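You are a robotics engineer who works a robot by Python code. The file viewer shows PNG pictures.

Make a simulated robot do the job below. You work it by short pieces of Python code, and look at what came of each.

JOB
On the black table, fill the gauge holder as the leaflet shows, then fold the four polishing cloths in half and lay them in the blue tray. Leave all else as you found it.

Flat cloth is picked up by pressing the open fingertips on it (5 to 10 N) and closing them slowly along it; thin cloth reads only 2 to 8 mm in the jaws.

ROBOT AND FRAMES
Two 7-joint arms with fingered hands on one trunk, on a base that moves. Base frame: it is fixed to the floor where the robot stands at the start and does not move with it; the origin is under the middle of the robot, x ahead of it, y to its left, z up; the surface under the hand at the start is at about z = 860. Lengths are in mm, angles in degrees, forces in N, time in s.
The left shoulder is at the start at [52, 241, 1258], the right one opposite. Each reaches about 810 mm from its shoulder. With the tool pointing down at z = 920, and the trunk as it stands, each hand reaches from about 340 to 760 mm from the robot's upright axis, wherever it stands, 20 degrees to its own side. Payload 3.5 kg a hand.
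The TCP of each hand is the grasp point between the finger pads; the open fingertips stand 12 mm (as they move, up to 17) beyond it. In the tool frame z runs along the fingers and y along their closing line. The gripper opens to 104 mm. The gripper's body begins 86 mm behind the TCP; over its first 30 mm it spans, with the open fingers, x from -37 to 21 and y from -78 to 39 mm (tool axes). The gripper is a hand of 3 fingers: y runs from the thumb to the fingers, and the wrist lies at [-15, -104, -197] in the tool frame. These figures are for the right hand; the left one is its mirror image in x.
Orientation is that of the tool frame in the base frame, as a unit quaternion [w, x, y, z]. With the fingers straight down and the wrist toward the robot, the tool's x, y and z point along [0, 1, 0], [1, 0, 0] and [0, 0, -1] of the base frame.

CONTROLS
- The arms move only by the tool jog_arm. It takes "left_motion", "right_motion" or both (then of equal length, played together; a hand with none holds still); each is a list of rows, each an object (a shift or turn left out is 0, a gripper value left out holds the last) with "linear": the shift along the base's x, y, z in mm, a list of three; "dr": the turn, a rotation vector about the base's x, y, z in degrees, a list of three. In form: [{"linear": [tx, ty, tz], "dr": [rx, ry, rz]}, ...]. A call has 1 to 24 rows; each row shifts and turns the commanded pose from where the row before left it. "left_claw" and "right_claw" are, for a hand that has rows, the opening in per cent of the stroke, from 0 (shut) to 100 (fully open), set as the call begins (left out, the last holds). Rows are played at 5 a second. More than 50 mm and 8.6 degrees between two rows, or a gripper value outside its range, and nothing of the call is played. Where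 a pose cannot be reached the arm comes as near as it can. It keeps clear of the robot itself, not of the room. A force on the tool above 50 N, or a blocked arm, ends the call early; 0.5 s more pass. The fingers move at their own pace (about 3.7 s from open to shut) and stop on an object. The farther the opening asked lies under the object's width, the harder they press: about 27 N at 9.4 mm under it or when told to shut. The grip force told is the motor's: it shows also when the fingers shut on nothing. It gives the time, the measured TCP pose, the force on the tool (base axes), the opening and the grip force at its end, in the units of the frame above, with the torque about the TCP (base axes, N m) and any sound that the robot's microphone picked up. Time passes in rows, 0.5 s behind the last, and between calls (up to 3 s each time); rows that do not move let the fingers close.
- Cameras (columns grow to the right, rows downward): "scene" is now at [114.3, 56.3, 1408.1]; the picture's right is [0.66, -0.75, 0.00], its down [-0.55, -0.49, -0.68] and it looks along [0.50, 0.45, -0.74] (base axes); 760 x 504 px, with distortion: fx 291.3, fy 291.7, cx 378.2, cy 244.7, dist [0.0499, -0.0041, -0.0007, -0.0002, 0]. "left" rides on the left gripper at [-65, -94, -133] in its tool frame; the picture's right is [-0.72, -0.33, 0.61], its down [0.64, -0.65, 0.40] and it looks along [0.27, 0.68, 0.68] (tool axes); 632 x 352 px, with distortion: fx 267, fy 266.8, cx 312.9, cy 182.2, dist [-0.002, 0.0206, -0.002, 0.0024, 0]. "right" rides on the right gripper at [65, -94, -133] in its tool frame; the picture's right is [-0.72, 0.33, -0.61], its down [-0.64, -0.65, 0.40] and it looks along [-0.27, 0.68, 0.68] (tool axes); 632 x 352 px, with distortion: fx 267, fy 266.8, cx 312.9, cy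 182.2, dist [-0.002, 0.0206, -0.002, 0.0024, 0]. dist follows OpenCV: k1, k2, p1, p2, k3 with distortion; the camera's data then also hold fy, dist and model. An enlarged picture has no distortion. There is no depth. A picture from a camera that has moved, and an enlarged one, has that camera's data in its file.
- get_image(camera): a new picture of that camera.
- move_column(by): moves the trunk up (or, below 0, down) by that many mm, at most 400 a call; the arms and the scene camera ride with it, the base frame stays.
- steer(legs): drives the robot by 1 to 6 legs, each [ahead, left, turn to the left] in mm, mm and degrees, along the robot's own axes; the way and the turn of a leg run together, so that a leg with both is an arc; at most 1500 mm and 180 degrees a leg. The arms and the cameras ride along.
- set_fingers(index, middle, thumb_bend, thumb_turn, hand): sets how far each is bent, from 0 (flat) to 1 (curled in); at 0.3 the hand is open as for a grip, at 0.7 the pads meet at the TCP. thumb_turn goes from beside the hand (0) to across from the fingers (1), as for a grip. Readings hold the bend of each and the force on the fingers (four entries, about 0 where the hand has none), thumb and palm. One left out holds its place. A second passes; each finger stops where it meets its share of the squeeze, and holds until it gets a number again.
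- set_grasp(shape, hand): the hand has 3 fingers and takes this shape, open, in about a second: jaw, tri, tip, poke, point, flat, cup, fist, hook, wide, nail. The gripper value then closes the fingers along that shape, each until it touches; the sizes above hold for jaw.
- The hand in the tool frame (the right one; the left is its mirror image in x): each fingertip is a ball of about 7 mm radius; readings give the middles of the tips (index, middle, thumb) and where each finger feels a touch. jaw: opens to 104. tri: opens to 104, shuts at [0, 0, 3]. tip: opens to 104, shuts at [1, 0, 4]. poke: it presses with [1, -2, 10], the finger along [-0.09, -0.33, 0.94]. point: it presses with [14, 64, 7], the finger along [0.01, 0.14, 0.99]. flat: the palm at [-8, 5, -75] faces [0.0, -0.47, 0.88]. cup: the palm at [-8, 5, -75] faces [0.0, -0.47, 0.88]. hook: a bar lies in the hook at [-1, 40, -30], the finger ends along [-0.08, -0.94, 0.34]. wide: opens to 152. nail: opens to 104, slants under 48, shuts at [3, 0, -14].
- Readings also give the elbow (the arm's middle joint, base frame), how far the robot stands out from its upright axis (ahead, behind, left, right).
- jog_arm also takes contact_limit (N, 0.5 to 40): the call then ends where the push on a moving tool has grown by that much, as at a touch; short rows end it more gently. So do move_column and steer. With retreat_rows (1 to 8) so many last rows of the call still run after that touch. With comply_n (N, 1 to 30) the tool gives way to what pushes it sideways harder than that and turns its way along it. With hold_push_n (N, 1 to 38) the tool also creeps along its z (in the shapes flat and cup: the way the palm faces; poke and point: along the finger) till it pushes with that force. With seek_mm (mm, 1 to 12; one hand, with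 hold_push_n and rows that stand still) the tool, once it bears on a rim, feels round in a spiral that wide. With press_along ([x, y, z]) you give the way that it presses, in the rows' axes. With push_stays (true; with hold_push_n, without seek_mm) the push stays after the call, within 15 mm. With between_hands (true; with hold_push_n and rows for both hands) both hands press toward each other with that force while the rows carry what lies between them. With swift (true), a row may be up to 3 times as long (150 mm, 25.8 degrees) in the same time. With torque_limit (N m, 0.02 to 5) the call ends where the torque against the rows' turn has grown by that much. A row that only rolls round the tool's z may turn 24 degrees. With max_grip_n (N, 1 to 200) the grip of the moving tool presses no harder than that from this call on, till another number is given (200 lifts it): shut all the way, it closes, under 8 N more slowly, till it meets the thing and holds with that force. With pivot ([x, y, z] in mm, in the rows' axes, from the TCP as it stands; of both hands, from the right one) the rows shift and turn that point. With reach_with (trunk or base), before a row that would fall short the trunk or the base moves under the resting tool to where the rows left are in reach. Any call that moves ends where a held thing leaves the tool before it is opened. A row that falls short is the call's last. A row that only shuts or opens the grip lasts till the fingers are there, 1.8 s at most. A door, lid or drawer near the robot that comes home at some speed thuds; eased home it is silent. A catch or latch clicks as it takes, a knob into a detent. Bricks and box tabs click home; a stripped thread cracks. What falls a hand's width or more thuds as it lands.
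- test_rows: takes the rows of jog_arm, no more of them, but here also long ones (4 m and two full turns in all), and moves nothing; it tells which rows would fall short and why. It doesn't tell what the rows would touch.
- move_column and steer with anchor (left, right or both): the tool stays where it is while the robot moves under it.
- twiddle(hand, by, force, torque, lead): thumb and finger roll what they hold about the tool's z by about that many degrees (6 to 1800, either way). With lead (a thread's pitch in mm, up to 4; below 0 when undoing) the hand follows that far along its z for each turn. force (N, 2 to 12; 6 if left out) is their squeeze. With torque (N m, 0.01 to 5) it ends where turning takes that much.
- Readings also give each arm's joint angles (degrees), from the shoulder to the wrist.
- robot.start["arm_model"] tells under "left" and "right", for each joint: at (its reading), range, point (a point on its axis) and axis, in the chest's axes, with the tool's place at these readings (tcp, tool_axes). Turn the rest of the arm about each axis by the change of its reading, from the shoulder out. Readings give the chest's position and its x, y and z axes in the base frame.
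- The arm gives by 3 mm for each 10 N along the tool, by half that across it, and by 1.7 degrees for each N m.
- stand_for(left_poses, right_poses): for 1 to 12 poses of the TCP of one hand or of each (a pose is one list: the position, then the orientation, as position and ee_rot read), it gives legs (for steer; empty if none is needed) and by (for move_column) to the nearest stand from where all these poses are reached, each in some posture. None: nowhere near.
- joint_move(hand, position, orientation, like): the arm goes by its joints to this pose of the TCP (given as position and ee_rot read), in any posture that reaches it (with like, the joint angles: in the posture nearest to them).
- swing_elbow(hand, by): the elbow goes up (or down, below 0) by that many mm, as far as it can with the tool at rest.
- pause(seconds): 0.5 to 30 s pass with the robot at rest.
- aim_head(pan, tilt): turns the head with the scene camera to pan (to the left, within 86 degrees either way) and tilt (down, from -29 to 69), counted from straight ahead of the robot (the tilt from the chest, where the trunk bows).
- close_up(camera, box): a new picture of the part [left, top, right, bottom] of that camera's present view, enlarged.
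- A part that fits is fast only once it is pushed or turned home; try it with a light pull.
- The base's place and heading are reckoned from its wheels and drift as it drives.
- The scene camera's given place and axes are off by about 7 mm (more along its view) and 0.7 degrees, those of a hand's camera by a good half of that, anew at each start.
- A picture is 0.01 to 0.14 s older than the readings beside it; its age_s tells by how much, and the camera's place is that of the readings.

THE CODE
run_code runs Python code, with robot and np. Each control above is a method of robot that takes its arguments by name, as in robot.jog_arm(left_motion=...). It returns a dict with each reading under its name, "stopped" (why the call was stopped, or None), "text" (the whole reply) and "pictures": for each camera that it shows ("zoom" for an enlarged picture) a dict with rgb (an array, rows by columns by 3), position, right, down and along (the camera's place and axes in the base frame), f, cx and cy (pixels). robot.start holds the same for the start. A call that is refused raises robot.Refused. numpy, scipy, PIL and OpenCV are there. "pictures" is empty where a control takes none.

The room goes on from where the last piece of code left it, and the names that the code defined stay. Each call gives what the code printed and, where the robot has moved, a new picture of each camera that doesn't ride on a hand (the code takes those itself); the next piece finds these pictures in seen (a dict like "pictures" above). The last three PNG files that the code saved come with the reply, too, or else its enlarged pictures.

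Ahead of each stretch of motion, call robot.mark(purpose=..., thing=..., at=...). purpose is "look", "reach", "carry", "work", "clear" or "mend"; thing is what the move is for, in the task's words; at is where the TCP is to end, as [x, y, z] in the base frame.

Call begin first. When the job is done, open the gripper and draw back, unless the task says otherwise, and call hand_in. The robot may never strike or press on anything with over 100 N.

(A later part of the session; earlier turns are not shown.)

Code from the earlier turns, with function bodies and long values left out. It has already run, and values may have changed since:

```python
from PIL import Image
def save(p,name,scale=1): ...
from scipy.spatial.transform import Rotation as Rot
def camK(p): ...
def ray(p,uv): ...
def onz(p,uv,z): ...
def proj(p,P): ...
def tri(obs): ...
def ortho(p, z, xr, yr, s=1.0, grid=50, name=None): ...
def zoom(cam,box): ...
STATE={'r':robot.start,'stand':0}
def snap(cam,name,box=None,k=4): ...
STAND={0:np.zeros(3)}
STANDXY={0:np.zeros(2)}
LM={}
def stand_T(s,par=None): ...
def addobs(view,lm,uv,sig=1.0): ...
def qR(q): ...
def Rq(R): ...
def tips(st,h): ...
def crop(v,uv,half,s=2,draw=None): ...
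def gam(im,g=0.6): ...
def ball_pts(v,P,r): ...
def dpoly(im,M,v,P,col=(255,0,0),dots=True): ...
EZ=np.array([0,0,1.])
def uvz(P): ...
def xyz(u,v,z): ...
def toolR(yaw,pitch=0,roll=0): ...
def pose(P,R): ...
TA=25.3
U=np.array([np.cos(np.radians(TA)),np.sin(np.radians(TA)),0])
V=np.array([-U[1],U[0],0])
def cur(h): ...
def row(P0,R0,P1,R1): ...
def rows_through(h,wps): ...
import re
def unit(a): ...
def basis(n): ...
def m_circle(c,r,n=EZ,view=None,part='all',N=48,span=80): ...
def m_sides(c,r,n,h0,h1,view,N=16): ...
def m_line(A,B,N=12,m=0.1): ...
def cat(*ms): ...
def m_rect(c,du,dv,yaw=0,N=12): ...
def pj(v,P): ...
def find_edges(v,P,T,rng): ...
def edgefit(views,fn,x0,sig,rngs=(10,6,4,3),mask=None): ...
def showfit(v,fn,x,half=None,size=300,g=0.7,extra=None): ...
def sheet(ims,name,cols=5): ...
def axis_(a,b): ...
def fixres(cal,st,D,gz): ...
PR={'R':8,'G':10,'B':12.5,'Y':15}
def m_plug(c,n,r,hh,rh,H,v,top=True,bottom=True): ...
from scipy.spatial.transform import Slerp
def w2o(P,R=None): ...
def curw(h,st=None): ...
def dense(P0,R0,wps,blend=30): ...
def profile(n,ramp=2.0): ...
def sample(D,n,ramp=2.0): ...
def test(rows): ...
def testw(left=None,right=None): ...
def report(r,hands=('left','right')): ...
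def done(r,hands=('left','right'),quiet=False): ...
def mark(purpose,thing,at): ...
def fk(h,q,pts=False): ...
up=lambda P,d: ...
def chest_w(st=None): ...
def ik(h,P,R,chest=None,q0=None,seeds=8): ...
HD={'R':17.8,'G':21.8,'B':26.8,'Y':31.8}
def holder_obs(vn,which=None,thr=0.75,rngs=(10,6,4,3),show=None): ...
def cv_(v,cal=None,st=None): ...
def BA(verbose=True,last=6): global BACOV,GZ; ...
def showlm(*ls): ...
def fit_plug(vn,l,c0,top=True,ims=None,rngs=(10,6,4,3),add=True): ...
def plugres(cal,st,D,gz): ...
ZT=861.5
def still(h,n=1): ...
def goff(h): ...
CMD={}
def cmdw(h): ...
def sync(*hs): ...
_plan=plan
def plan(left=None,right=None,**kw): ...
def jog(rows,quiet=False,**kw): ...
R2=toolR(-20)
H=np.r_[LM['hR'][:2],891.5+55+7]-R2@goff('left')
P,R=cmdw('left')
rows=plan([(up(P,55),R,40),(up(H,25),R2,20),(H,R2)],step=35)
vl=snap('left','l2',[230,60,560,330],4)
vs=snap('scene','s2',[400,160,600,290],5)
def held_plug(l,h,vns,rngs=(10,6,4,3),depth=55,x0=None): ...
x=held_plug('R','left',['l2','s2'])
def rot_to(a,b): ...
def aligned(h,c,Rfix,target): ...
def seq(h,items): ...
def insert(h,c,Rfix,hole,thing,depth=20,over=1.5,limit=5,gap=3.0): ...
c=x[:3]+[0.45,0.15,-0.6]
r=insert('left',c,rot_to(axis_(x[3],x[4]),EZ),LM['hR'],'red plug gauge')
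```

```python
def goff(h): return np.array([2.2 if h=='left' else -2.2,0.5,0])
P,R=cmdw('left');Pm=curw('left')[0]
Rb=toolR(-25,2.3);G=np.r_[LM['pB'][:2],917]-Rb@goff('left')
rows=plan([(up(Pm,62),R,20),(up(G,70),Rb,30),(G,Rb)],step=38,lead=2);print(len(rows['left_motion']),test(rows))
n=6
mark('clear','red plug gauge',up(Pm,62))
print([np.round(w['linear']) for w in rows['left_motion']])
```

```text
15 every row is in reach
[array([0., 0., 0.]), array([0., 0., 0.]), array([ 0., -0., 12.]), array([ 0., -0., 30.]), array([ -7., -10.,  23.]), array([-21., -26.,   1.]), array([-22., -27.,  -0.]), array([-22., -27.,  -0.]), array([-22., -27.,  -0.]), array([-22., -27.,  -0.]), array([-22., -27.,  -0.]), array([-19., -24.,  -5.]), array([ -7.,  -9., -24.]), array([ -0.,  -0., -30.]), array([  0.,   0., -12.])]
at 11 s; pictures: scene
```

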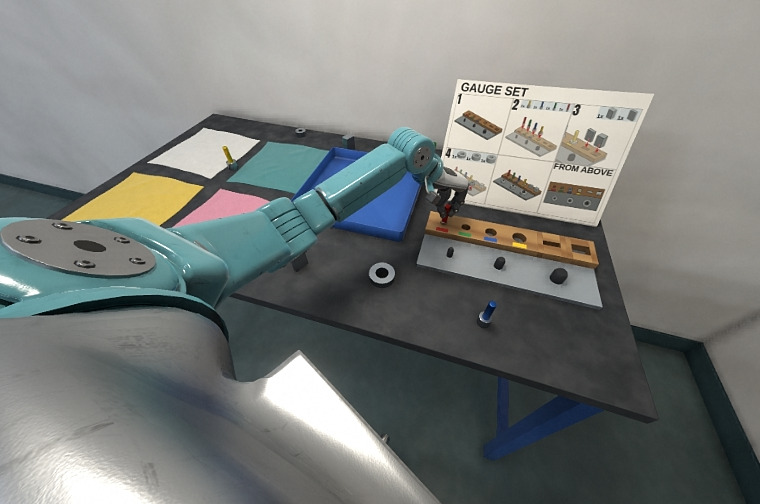

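```python
def release(h,thing,claw=38,lift=45,lead=3,side=(0,0),**kw):
    P,R=cmdw(h);Pm=curw(h)[0];T=Pm+[side[0],side[1],lift]
    mark('clear',thing,T)
    return jog(plan(**{h:[(T,R)]},step=22,lead=lead,ramp=1.5),**{h+'_claw':claw},**kw)
r=release('left','red plug gauge')
P,R=cmdw('left')
rows=plan([(P+[-40,-50,14],toolR(-21,2.5),30),(up(G,70),Rb,30),(G,Rb)],step=38);print(len(rows['left_motion']),test(rows))
mark('reach','blue plug gauge',G)
r=jog(rows);print(G)
vl=snap('left','l3',[250,160,460,300],3);vs=snap('scene','s3',[400,170,540,350],5)
save(vl,'a.png');save(vs,'b.png')
```

```text
t 14.2 stopped: None
  left P [617.7 297.3 973.6] uvz [685.5   4.8 973.6] yaw/pitch/roll [-20.1   2.3   1.5] F [0.2, -0.6, -0.3] w 39.2 grip 0.0 ff [0.0, 0.1, 0.1, 0.0, 0.1, 0.1]
     q [49.4, 33.5, -25.6, 78.9, 46.4, -70.4, -5.3] elbow [251.0, 397.0, 1092.0]
  extra {"left joints allow a turn about the tool's z of": [50.0, -120.0]}
11 every row is in reach
t 16.8 stopped: None
  left P [454.2  92.4 917.9] uvz [ 450.1 -110.6  917.9] yaw/pitch/roll [-25.2   2.5  -0.2] F [0.2, 0.0, 0.7] w 39.4 grip 0.0 ff [0.0, 0.0, 0.0, 0.0, 0.0, 0.0]
     q [29.5, 25.5, -41.1, 117.3, 21.3, -79.5, 25.6] elbow [187.0, 353.0, 1012.0]
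  extra {"left joints allow a turn about the tool's z of": [210.0, -70.0]}
[454.   93.7 917. ]
at 17 s; pictures: scene, a.png, b.png
```

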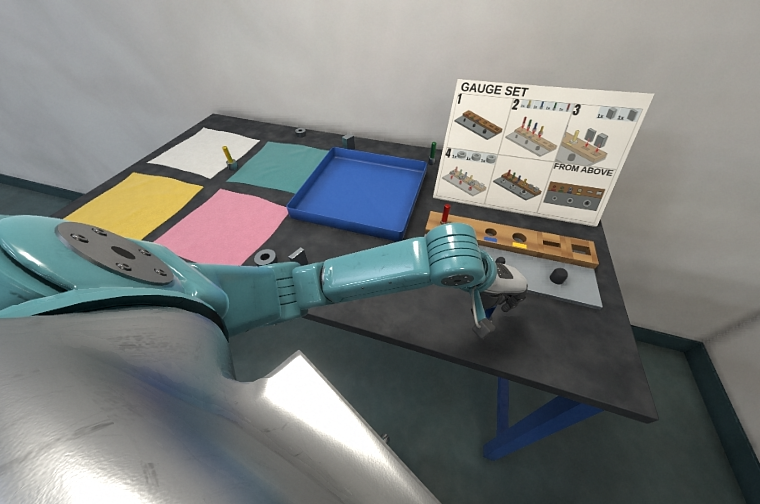

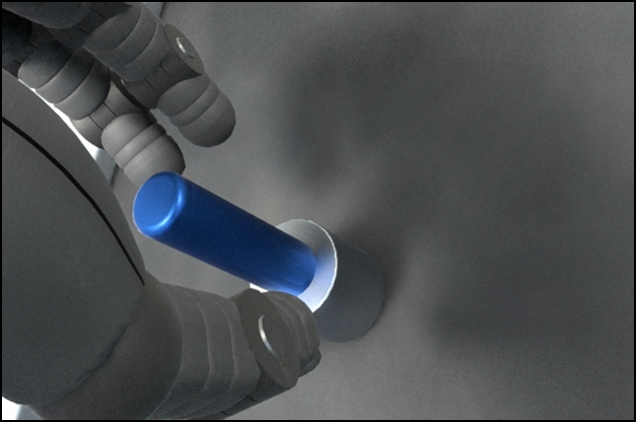

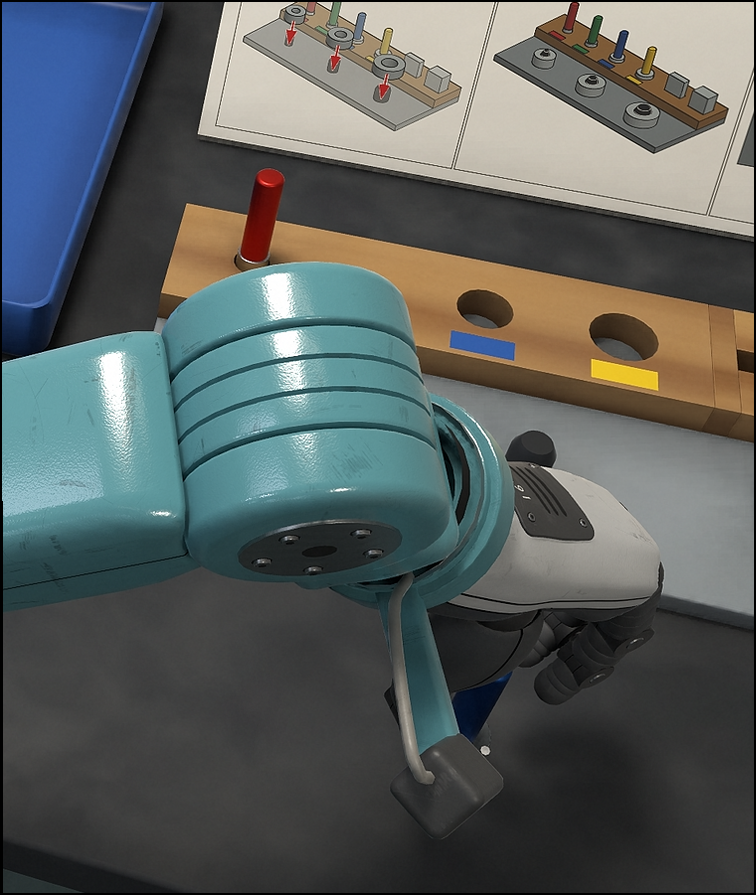

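```python
x=fit_plug('l3','B',np.r_[LM['pB'][:2],ZT]);BA(False);showlm('pB')
def relax(h,k=0.6):
    P,R=CMD[h];Pm,Rm=cur(h);CMD[h]=(P+k*(Pm-P),Slerp([0,1],Rot.from_matrix([R,Rm]))(k*0.6).as_matrix())
relax('left',0.8)
P,R=curw('left');Pc,Rc=cmdw('left');G=np.r_[LM['pB'][:2],917]-R@goff('left');print(G-P)
r=jog(seq('left',[(Pc+(G-P),Rc)]+[(Pc+(G-P),Rc)]*7),left_claw=0,max_grip_n=14)
assert r['left_gripper_force']>5 and r['left_width']>3
R2=toolR(-10,2.3);H=np.r_[LM['hB'][:2],891.6+54.5+7]-R2@goff('left')
P,R=cmdw('left')
rows=plan([(up(P,55),R,40),(up(H,25),R2,20),(H,R2)],step=35);print(len(rows['left_motion']),test(rows))
mark('carry','blue plug gauge',H-[0,0,27])
r=jog(rows);print(H)
vl=snap('left','l4',[230,60,560,330],4);vs=snap('scene','s4',[400,160,600,290],5)
print(holder_obs('l4',['hG','hY','lR','lG','lB','lY','sThin','sThick']));print(holder_obs('s4',['hG','hY','lR','lG','lB','lY','sThin','sThick']))
BA(last=2)
x=held_plug('B','left',['l4','s4'],depth=54)
save(vl,'b.png',0.7)
```

```text
B l3 [454.72, 95.79, 862.06] 0.72
pB [455.1  95.5 886.2] [ 452.3 -108.1  886.2] +- [0.8 0.4 0.9]
[-0.5  1.3 -0.9]
t 18.9 stopped: None
  left P [454.3  93.9 916.7] uvz [ 450.9 -109.3  916.7] yaw/pitch/roll [-25.2   2.6  -0.2] F [0.3, -0.2, 0.4] w 7.0 grip 10.1 ff [3.8, 3.8, 0.1, 0.0, 7.0, 0.1]
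     q [29.3, 25.7, -41.0, 117.2, 21.4, -79.1, 25.5] elbow [186.0, 354.0, 1012.0]
  extra {'left_mean force': [0.65, -0.36, 0.16], 'left_touch': [[-2.4, 7.1, 3.3], [6.7, 5.6, 3.8], [0.6, -6.2, 3.4]], 'right_mean force': [0.16, 0.32, -0.42], "left joints allow a turn about the tool's z of": [210.0, -70.0]}
11 every row is in reach
t 21.6 stopped: None
  left P [666.6 195.4 953.3] uvz [ 686.2 -108.2  953.3] yaw/pitch/roll [-10.3   2.2  -0.2] F [-0.2, 0.4, -0.6] w 6.5 grip 13.8 ff [6.7, 5.3, 0.0, 0.1, 11.9, 0.0]
     q [56.6, 16.7, -32.3, 65.1, 29.1, -66.7, 11.1] elbow [296.0, 313.0, 1095.0]
  extra {'left_touch': [[-2.7, 6.6, 3.1], [8.2, 4.9, 4.4], [1.4, -5.5, 2.6]], "left joints allow a turn about the tool's z of": [50.0, -80.0]}
[665.9 194.9 953.1]
{'hY': ([0.5, -0.5], 1.0), 'lB': ([0.4, -0.3], 1.0), 'lY': ([0.3, -0.6], 1.0), 'sThin': ([0.5, -0.6], 1.0)}
{'hG': ([0.0, -0.1], 1.0), 'hY': ([0.2, -0.1], 1.0), 'lR': ([0.1, -0.0], 1.0), 'lG': ([0.2, -0.0], 1.0), 'lB': ([0.2, -0.0], 1.0), 'lY': ([0.1, -0.1], 1.0), 'sThin': ([0.2, -0.1], 1.0), 'sThick': ([0.1, -0.1], 1.0)}
scene [-6.28, 1.33, 2.72, -0.4, -0.58, -0.1] +- [1.17, 1.24, 0.87, 0.11, 0.09, 0.06]
left [-0.77, 1.78, 1.27, -0.1, -0.24, -0.01] +- [0.48, 0.47, 0.88, 0.08, 0.09, 0.07]
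right [0.95, -2.25, 6.85, -0.31, 0.27, 0.4] +- [0.62, 0.6, 0.95, 0.09, 0.09, 0.08]
{'head': 886.1, 'wood': 891.6}
l4 4 rms px 0.18 max 0.23 hY vp [0.0, 0.22, 0.06, -0.01, -0.0, 0.0]
s4 8 rms px 0.04 max 0.06 hY vp [-0.02, 0.01, 0.01, -0.0, -0.0, 0.0]
bottom [671.9, 198.34, 893.24] tilt u,v [2.46, -0.02] inl 0.5 in tool [ 4.1  2.4 60.2] to hole [-4.67, -1.46, -1.7]
at 22 s; pictures: scene, a.png, b.png
```

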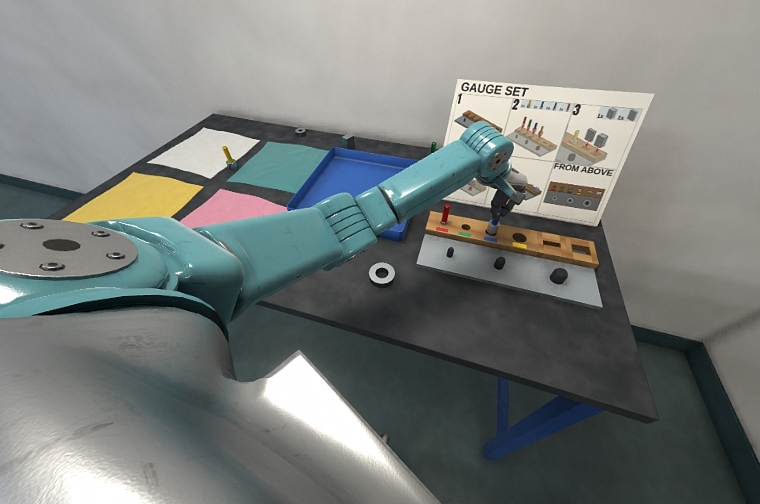

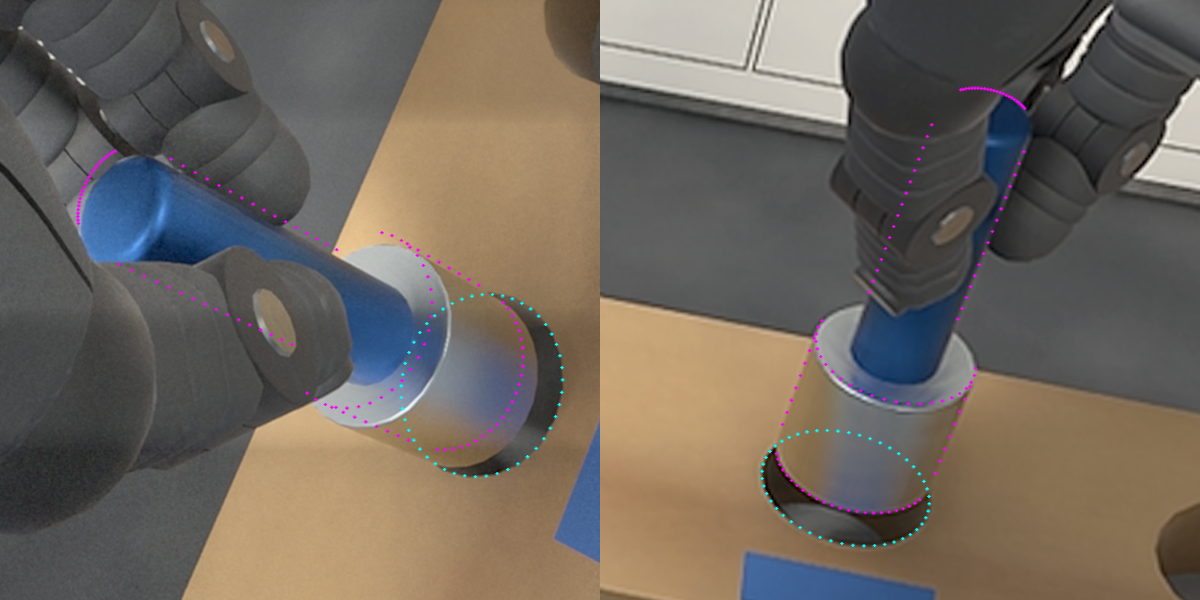

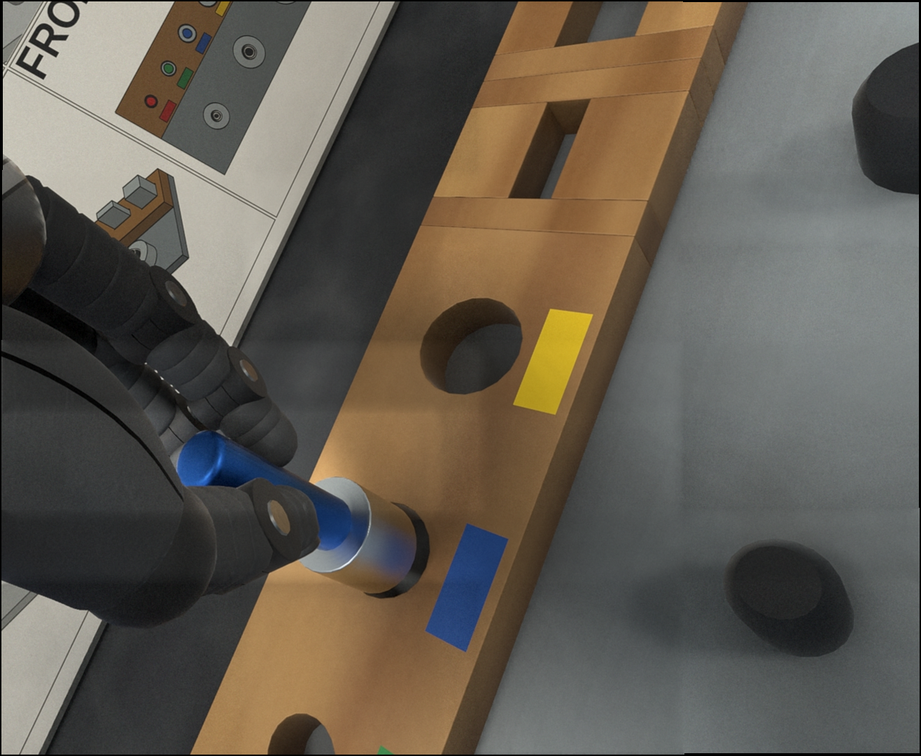

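```python
def tipmask(h):
    P,R=curw(h);T=np.array(STATE['r'][h+'_fingertips'])
    balls=[(P+R@(T[2]+np.array([0,-14,-20])*k),9+2.5*k) for k in np.linspace(0,2.5,8)]
    def m(v,Q):
        ok=np.ones(len(Q),bool);d=Q-v['position'];L=np.linalg.norm(d,axis=1);d=d/L[:,None]
        for c,r_ in balls:
            t=d@(c-v['position']);dist=np.linalg.norm(v['position']+d*t[:,None]-c,axis=1);ok&=~((dist<r_)&(t<L))
        return ok
    return m
def held_plug(l,h,vns,depth=54):
    P,R=curw(h);vs_=[cv_(n) for n in vns];mk=tipmask(h)
    def geo(x):
        g=P+R@np.array([x[0],x[1],4.]);n=-R@unit([np.tan(np.radians(x[3])),np.tan(np.radians(x[4])),1]);return g-n*(x[2]-4),n
    fn=lambda x,v:m_plug(*geo(x),PR[l],24,7,74,v)
    best=None
    for a in(-2,0,2):
        for b in(-6,-4,-2,0,2):
            x,inl,E=edgefit(vs_,fn,[*goff(h)[:2],depth,a,b],[.7,1,1.5,3,3],rngs=(8,5,3,3),mask=mk)
            if best is None or inl>best[1]: best=(x,inl)
    x,inl=best;c,n=geo(x)
    print('x',x.round(2).tolist(),'inl',round(inl,2),'bottom',c.round(2).tolist(),'tilt u,v',np.degrees([n@U,n@V]).round(2).tolist(),'to hole',(LM['h'+l]-c).round(2).tolist())
    sheet([showfit(v,fn,x,size=600,extra=m_circle(LM['h'+l],HD[l]/2)[0]) for v in vs_],'a.png')
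    return c,n
c,n=held_plug('B','left',['l4','s4'])
```

```text
x [1.82, -1.06, 53.91, -0.43, -2.54] inl 0.72 bottom [665.65, 196.85, 899.35] tilt u,v [0.64, 0.33] to hole [1.57, 0.03, -7.8]
at 22 s; pictures: a.png
```

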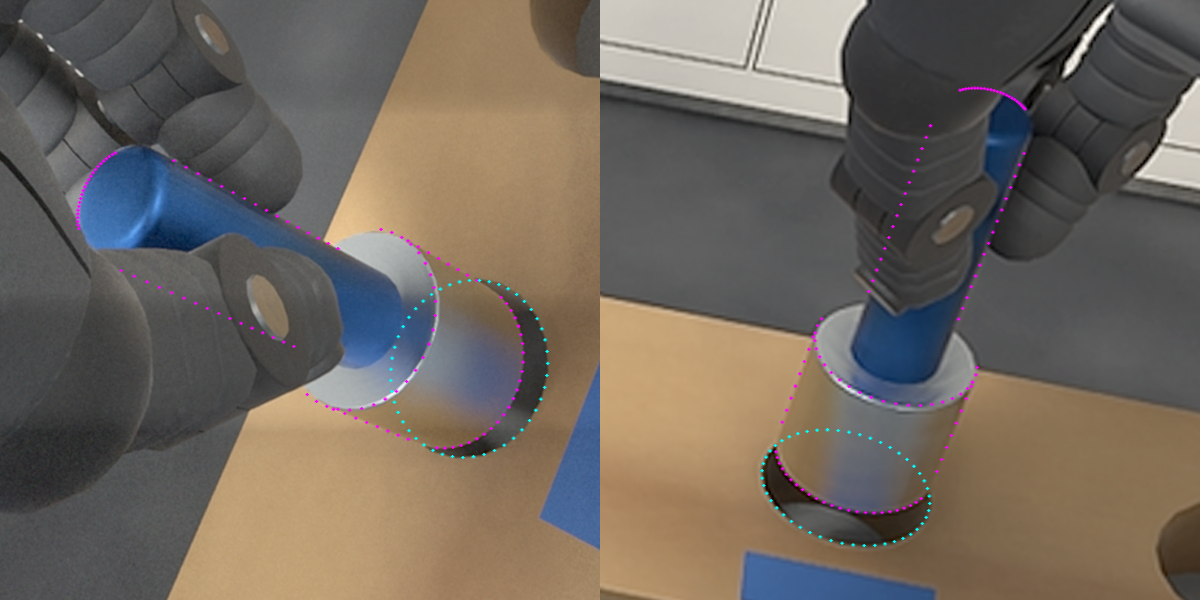

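```python
r=insert('left',c+[0.2,0.05,-0.3],rot_to(n,EZ),LM['hB'],'blue plug gauge',over=0.5)
a=zoom('left',[250,160,460,300]);b=zoom('scene',[430,180,540,260])
```

```text
expected end z 925.7824331345139
t 23.9 stopped: None
  left P [667.7 194.2 927.8] uvz [ 686.6 -109.8  927.8] yaw/pitch/roll [-10.2   2.7   0.2] F [-1.0, -0.3, 3.9] w 7.0 grip 13.6 ff [6.8, 7.2, 0.1, 0.1, 14.3, 0.1]
     q [54.9, 15.9, -32.8, 62.4, 27.9, -62.3, 10.6] elbow [292.0, 308.0, 1088.0]
  extra {'left_touch': [[-2.8, 6.1, 3.3], [8.4, 4.9, 2.8], [1.1, -6.0, 2.8]], "left joints allow a turn about the tool's z of": [40.0, -70.0]}
at 24 s; pictures: scene, 242_zoom.png, 243_zoom.png
```

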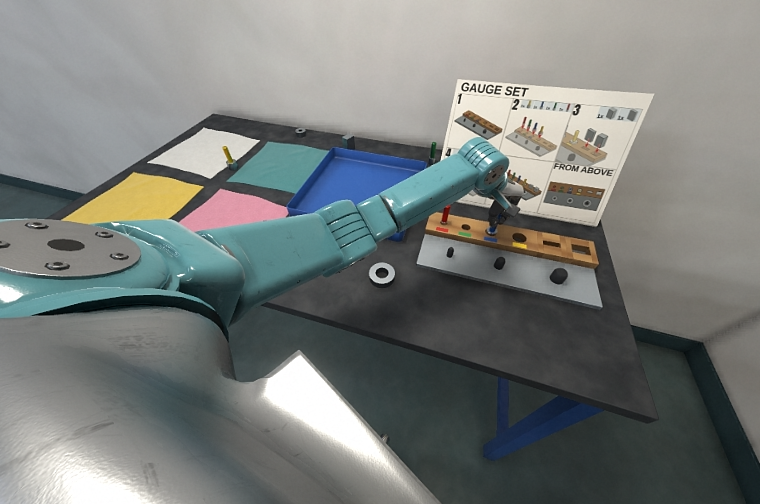

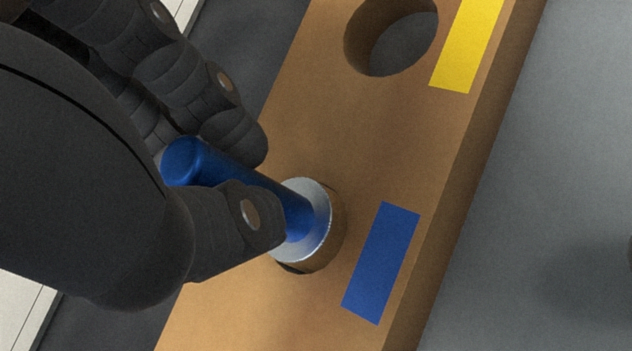

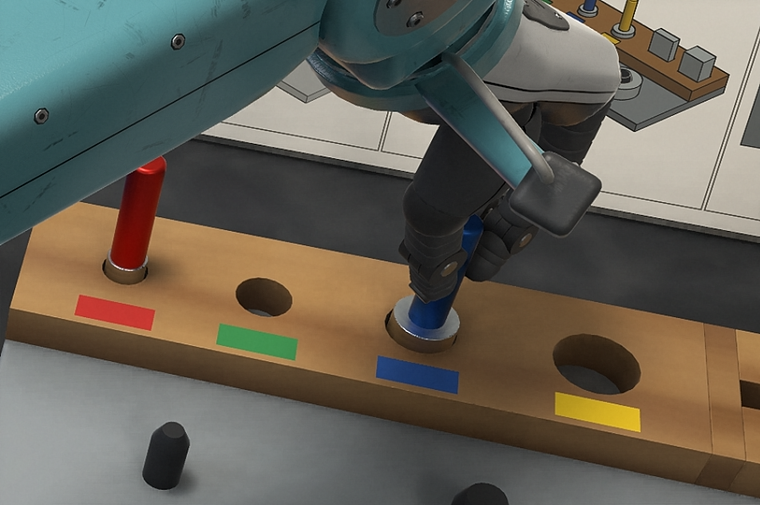

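```python
def onv(p,uv,v0):
    c,d=ray(p,uv);t=(v0-c@V)/(d@V);return (c+d*t[:,None])[0]
v=cv_('l0')
print('flap foot',uvz(onz(v,np.array([705,244])/.6,ZT)),'flap edge',uvz(onv(v,np.array([705,244])/.6,53.7)),uvz(onv(v,np.array([734,203])/.6,53.7)),uvz(onv(v,np.array([824,268])/.6,53.7)))
showlm('fBL','fTL','fBR','topG')
im,M=crop(v,np.array([730,230])/.6,200,2);Image.fromarray(gam(im)).save('b.png')
ims=[]
x=fit_plug('s0','G',np.r_[LM['topG'][:2],ZT],ims=ims,rngs=(6,4,3));fit_plug('s1','G',x,ims=ims,rngs=(6,4,3))
v=cv_('s1b');c=onz(v,np.array([690,243])/.8,ZT+24);x=fit_plug('s1b','Y',np.r_[c[:2],ZT],ims=ims,rngs=(6,4,3),add=False);pY0=x
print('Y',uvz(x))
v=cv_('s1b')
for z in(877,879): print('ring S',uvz(onz(v,np.array([957,119])/.8,z)))
ob=[(v,np.array([957,119])/.8),(cv_('l0'),np.array([413,660])/.6)];print(uvz(tri(ob)[0]),tri(ob)[1])
for vn,q in(('s1b',np.array([1146,160])/.8),('s0',np.array([478,490])/.5)):
    im,M=crop(vn,q,75,4);ims.append(gam(im));print(M)
sheet(ims,'a.png',3)
S=cv_('s0');print('edge',uvz(onz(S,np.array([[170,528],[700,683],[1340,862]])*2.,ZT)))
```

```text
flap foot [1010.5   49.6  861.5] flap edge [997.3  53.7 869.4] [861.3  53.7 947.5] [817.7  53.7 865.4]
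fBL [713.2 395.7 868.6] [813.9  52.9 868.6] +- [3.2 1.1 2.8]
fTL [ 848.5  459.6 1126.9] [ 963.5   52.9 1126.9] +- [3.4 1.3 1.4]
fBR [899.9  15.6 862.4] [ 820.3 -370.5  862.4] +- [6.  1.1 3.6]
topG [853.  503.  935.6] [986.1  90.2 935.6] +- [9.3 3.8 5.4]
G s0 [859.1, 505.07, 862.0] 0.88
G s1 [858.77, 504.72, 862.26] 0.9
Y s1b [408.29, 966.36, 862.76] 0.78
Y [782.1 699.2 862.8]
ring S [1048.5  593.2  877. ]
ring S [1045.  591.  879.]
[1046.7  592.1  878.4] [0.4, 0.4]
[[    4.     0. -5430.]
 [    0.     4.  -500.]]
[[    4.     0. -3524.]
 [    0.     4. -3620.]]
edge [[ 373.4  576.1  861.5]
 [ 368.6   65.8  861.5]
 [ 369.9 -375.   861.5]]
at 24 s; pictures: b.png, a.png
```

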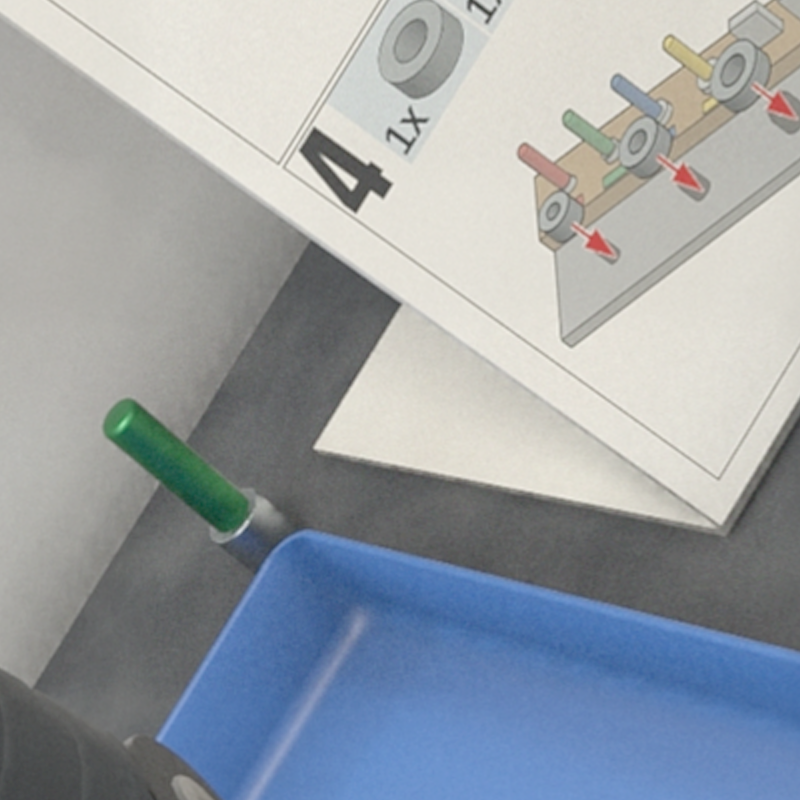

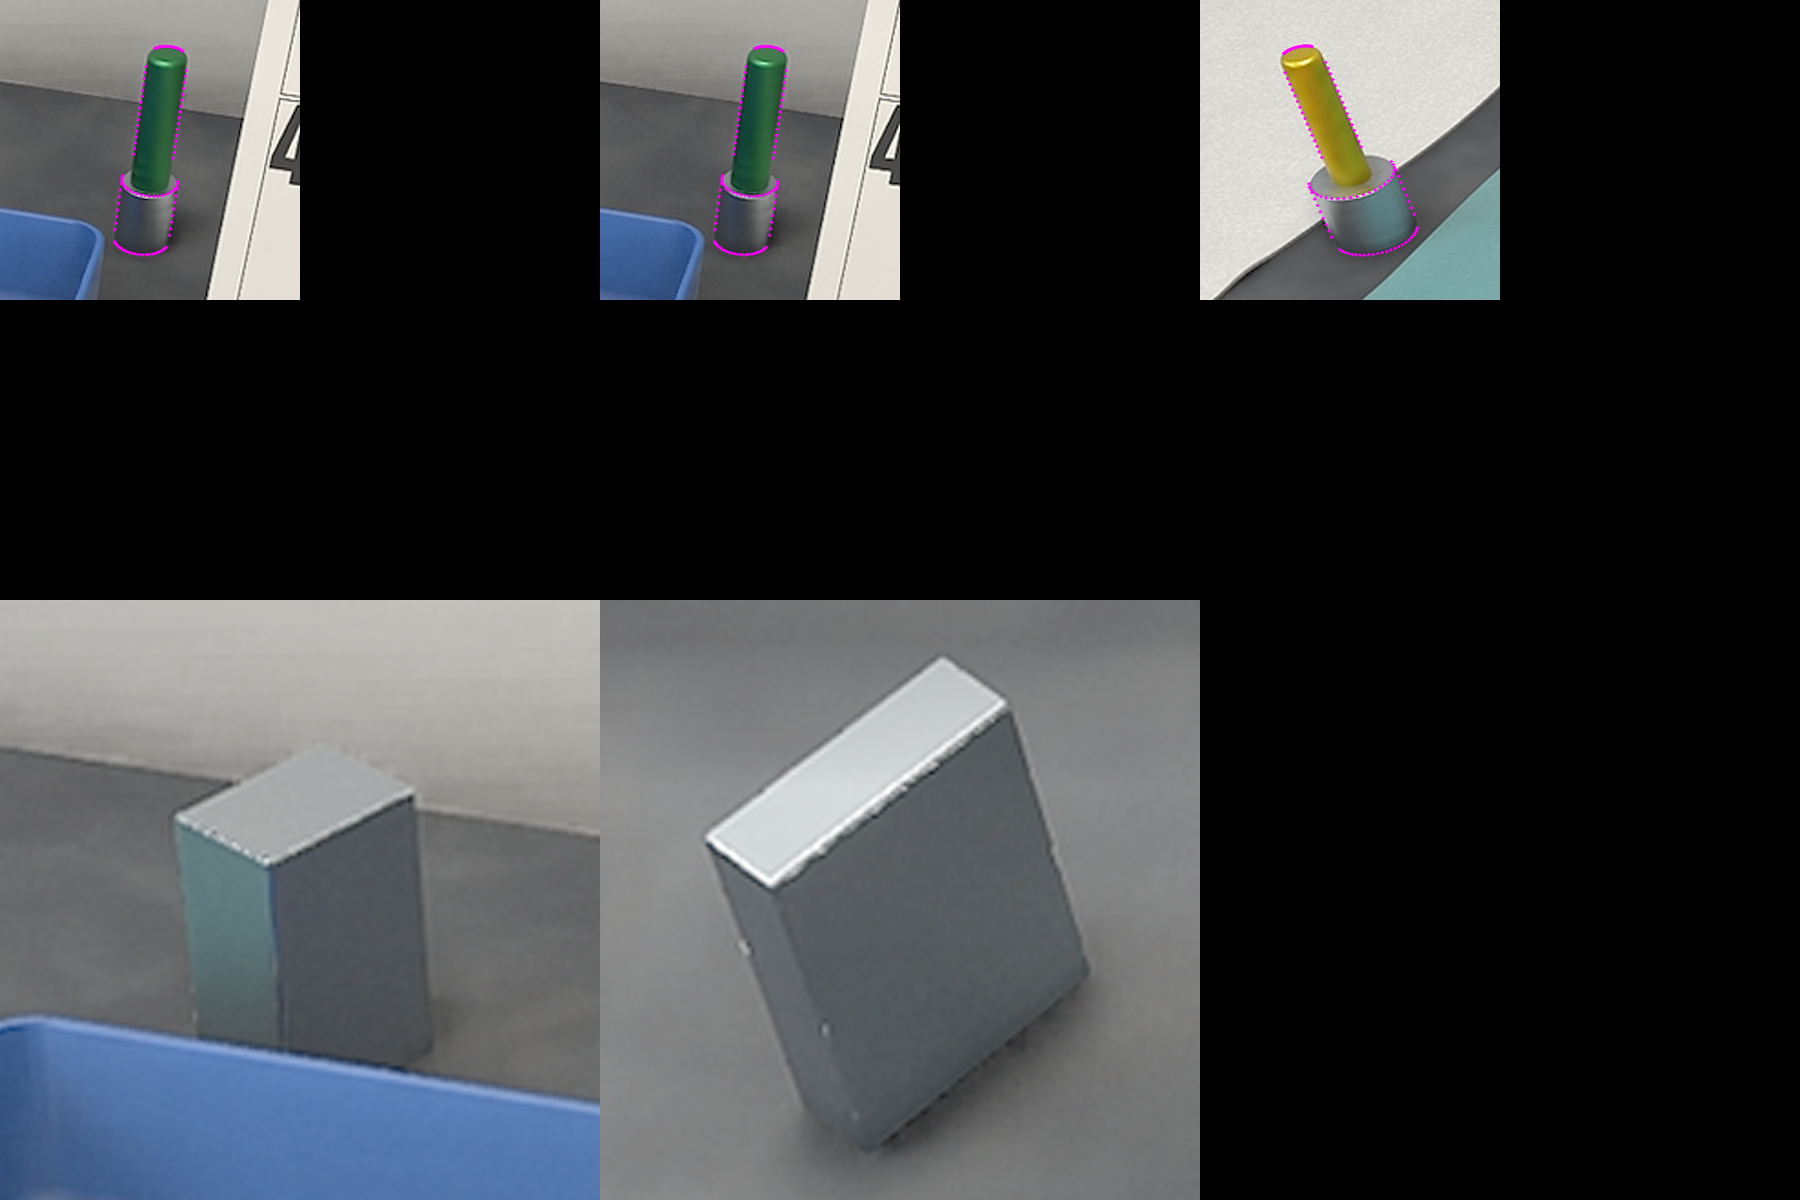

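```python
def m_box(c,Rb,L,W,H,v,edges='vis',N=10):
    "c: middle of the bottom; Rb columns: long, short, up"
    C={(i,j,k):c+Rb@np.array([i*L/2,j*W/2,k*H]) for i in(-1,1) for j in(-1,1) for k in(0,1)}
    cam=Rb.T@(v['position']-c);vis={('x',-1):cam[0]<-L/2,('x',1):cam[0]>L/2,('y',-1):cam[1]<-W/2,('y',1):cam[1]>W/2,('z',0):cam[2]<0,('z',1):cam[2]>H}
    vis=v.setdefault('vis'+str(W),vis) if edges=='keep' else vis
    ms=[]
    for j in(-1,1):
        for k in(0,1):
            if vis['y',j] or vis['z',k]: ms.append(m_line(C[-1,j,k],C[1,j,k],N))
            if vis['x',j] or vis['z',k]: ms.append(m_line(C[j,-1,k],C[j,1,k],max(4,int(N*W/L))))
        for i in(-1,1):
            if vis['x',i] or vis['y',j]: ms.append(m_line(C[i,j,0],C[i,j,1],N))
    return cat(*ms)
Rz=lambda a:Rot.from_euler('z',a,degrees=True).as_matrix()
ims=[]
v=cv_('s0');top=onz(v,(np.array([[707,838],[943,657],[1010,705],[775,887]])-[600,600]+[3524,3620])/4,ZT+50);print(top,top.mean(0))
fn=lambda x,v:m_box(np.r_[x[:2],ZT],Rz(x[2]),x[3],x[4],x[5],v,'keep')
x,inl,E=edgefit([v],fn,[*top.mean(0)[:2],0,35,12,50],[5,5,10,1,1,5],rngs=(12,8,5,3));print('thin',x.round(2).tolist(),inl,uvz(np.r_[x[:2],0]));ims.append(showfit(v,fn,x,size=450));THIN=x
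v=cv_('s1b');top=onz(v,(np.array([[176,820],[322,743],[415,792],[270,864]])-[0,600]+[5430,500])/4,ZT+x[5]);print(top,top.mean(0))
x,inl,E=edgefit([v],fn,[*top.mean(0)[:2],0,35,24,x[5]],[5,5,10,.3,.3,.3],rngs=(6,5,3));print('thick',x.round(2).tolist(),inl,uvz(np.r_[x[:2],0]));ims.append(showfit(v,fn,x,size=450));THICK=x
sheet(ims,'a.png')
for az in(0,25,45,70):
  for z in(870,820):
    d=np.array([np.cos(np.radians(az)),np.sin(np.radians(az)),0]);R=toolR(az-150,15)
    rs=list(range(260,19,-20))
    W=[([450,300,1000],toolR(-40)),(up(d*330+[0,60,0],z+30),toolR(-90,10))]+[(up(d*r_,z),R) for r_ in rs]
    t=testw(W);m=re.search(r'\(row (\d+): ([^;]*); short by ([\d.]+)',t)
    print(az,z,(rs[int(m.group(1))-3],m.group(2),m.group(3)) if m else t)
```

```text
[[282.8 486.3 911.5]
 [316.9 488.2 911.5]
 [317.4 476.8 911.5]
 [283.6 474.9 911.5]] [300.2 481.6 911.5]
thin [300.59, 482.94, 2.98, 34.41, 11.49, 48.73] 0.9444444444444444 [478.1 308.2   0. ]
[[723.2 784.8 910.2]
 [758.6 785.4 910.2]
 [757.2 761.  910.2]
 [723.5 761.9 910.2]] [740.6 773.3 910.2]
thick [740.85, 773.9, -1.09, 34.86, 23.84, 48.63] 0.7564102564102564 [1000.5  383.1    0. ]
0 870 (100, "the arm would meet the robot's body", '17.0')
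0 820 (60, "the arm would meet the robot's body", '22.0')
25 870 (100, "the arm would meet the robot's body", '17.0')
25 820 (60, "the arm would meet the robot's body", '23.0')
45 870 (100, "the arm would meet the robot's body", '16.0')
45 820 (80, "the arm would meet the robot's body", '20.0')
70 870 (140, 'joint 1, 4 at its end (1 is at the shoulder)', '10.0')
70 820 (100, "the arm would meet the robot's body", '7.0')
at 24 s; pictures: scene, a.png
```

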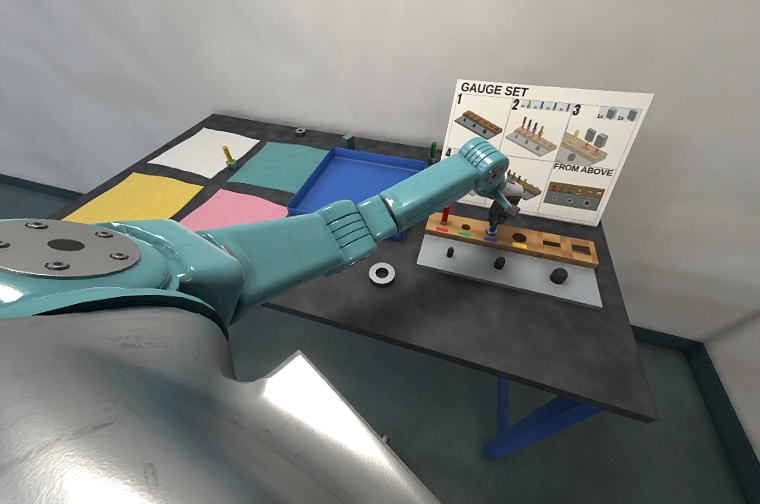

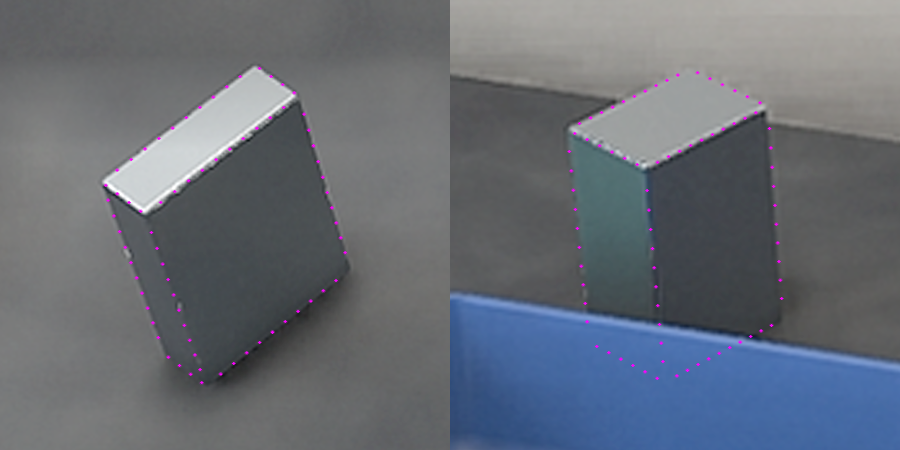

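```python
def chest_at(u,v,hd,z=1260.2,pitch=5.05,fwd=33.3):
    Rb=Rz(hd+TA);return xyz(u,v,z)+Rb@[fwd,0,0],Rb@Rot.from_euler('y',pitch,degrees=True).as_matrix()
ch=chest_at(235,80,-35)
for nm,P,y in(('green',xyz(992,89,917),-45),('green up',xyz(985,130,965),-45),('hG',xyz(688,-47,955),-20),('yellow',xyz(782,699,917),45),('hY',xyz(687,-172,955),-30),('thick',xyz(1000,383,902),-26.4),('thick up',xyz(1000,383,970),-26.4)):
    print(nm,*ik('left',P,toolR(y+TA,2),ch,seeds=3))
P,R=cmdw('left');Pm=curw('left')[0]
W=[(up(Pm,62),R,18),([500,455,1000],toolR(-10,2.3))]
rows=plan(W,step=38,lead=3);print(len(rows['left_motion']),test(rows))
def robot_w():
    x,y,h=STATE['r']['robot x, y, heading'];Rs,ts=stand_T(STATE['stand']);return Rs@[x,y,0]+ts,h+STAND[STATE['stand']][2]
def leg_to(u,v,hd):
    p,h=robot_w();d=Rz(-h)@(xyz(u,v,0)-p);th=np.radians(hd+TA-h)
    M=np.eye(2) if abs(th)<1e-4 else np.array([[np.sin(th),-(1-np.cos(th))],[1-np.cos(th),np.sin(th)]])/th
    a=np.linalg.solve(M,d[:2]);return [round(float(a[0]),1),round(float(a[1]),1),round(float(np.degrees(th)),1)]
print(leg_to(235,80,-35))
def drive(legs,**kw):
    s0=STATE['stand'];r0=STATE['r'];r=robot.steer(legs=legs,**kw)
    s=max(STAND)+1;xy=np.array(r['robot x, y, heading'][:2]);Rs,ts=stand_T(s0)
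    STANDXY[s]=xy;STAND[s]=np.r_[(Rs@np.r_[xy,0]+ts)[:2]-xy,STAND[s0][2]];STATE['stand']=s
    done(r);sync();p,h=robot_w();print('robot uv',uvz(p),'heading',round(h-TA,1),'chest',r['chest position']);return r
```

```text
green 0.0 57.1 [ 49.   43.  -27.3  59.1  59.4 -56.  -16.4] [ 479.4  564.3 1111. ]
green up 0.0 58.1 [ 50.3  55.7 -34.8  68.8  69.8 -56.9 -11.8] [ 456.6  612.5 1146. ]
hG 0.0 18.2 [ 80.   40.6 -97.1 125.8  32.7 -92.2 103.6] [ 535.4  533.  1190.6]
yellow 0.0 45.1 [-11.2  38.1  80.7  74.8  19.3 -69.9   5.8] [ 250.   615.9 1046. ]
hY 0.0 31.3 [ 79.8  22.1 -92.6 102.2  35.2 -83.7  90.2] [ 561.6  439.3 1180.8]
thick 0.0 45.5 [ 25.1  58.7   4.3  47.5  72.6 -54.7 -36. ] [ 393.7  642.5 1122.8]
thick up 0.0 54.6 [ 22.6  67.8   0.9  56.6  78.1 -58.  -26.7] [ 379.1  665.9 1158.9]
15 every row is in reach
[164.7, 188.4, -9.7]
at 24 s; pictures: scene
```

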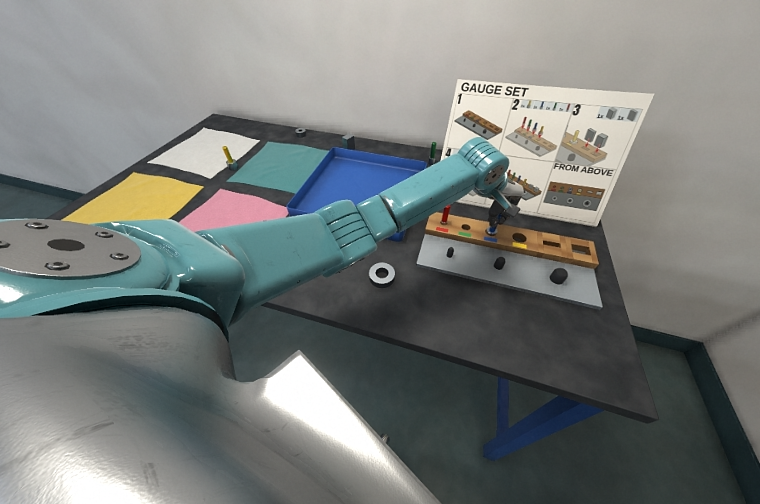

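```python
ch=chest_at(220,75,-35)
for nm,P,y in(('green',xyz(992,89,917),-45),('thick',xyz(1000,383,902),-26.4)): print(nm,*ik('left',P,toolR(y+TA,2),ch,seeds=3))
mark('clear','blue plug gauge',W[-1][0])
r=jog(rows,left_claw=40)
vs=snap('scene','s5',[400,190,620,320],5)
mark('reach','green plug gauge',xyz(992,89,917))
r=drive([leg_to(220,75,-35)])
vs6=snap('scene','s6',[150,90,720,420],5);vl=snap('left','l6',None,3)
save(vs,'c.png');save(vs6,'a.png',0.5);save(vl,'b.png',0.7)
```

```text
green 0.0 49.9 [ 53.4  42.4 -30.6  51.9  63.  -54.3 -21. ] [ 479.7  547.8 1122.3]
thick 0.0 34.2 [ 36.1  56.6   2.6  36.2  69.6 -56.  -43.6] [ 410.6  620.3 1131.9]
t 29.4 stopped: None
  left P [ 500.9  454.7 1000.6] uvz [ 647.2  197.  1000.6] yaw/pitch/roll [-10.4   2.5  -0.2] F [-0.4, -1.1, -0.2] w 40.9 grip 0.0 ff [0.0, 0.0, 0.0, 0.1, 0.0, 0.0]
     q [21.4, 57.2, 0.3, 96.9, 62.2, -70.9, -4.2] elbow [125.0, 494.0, 1110.0]
  extra {"left joints allow a turn about the tool's z of": [100.0, -90.0]}
t 31.5 stopped: None
  left P [739.7 529.3 999.7] uvz [895.  162.4 999.7] yaw/pitch/roll [-19.6   2.4  -0.2] F [-0.1, -0.5, 0.4] w 40.9 grip 0.0 ff [0.0, 0.0, 0.0, 0.1, 0.0, 0.1]
     q [21.3, 57.2, 0.3, 97.0, 62.1, -70.9, -4.1] elbow [375.0, 629.0, 1110.0]
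  right P [ 566.2 -146.1 1030.3] uvz [ 449.5 -374.1 1030.3] yaw/pitch/roll [-9.4 -0.2 -0. ] F [0.3, 0.0, 0.1] w 103.7 grip 0.1 ff [0.1, 0.0, 0.1, 0.0, 0.0, 0.1]
     q [87.6, 65.0, -88.7, 132.8, 48.9, -75.4, 73.0] elbow [290.0, -366.0, 1239.0]
robot uv [222.3  75.8   0. ] heading -34.7 chest [203.0, 157.4, 1260.4]
at 32 s; pictures: scene, c.png, a.png, b.png
```

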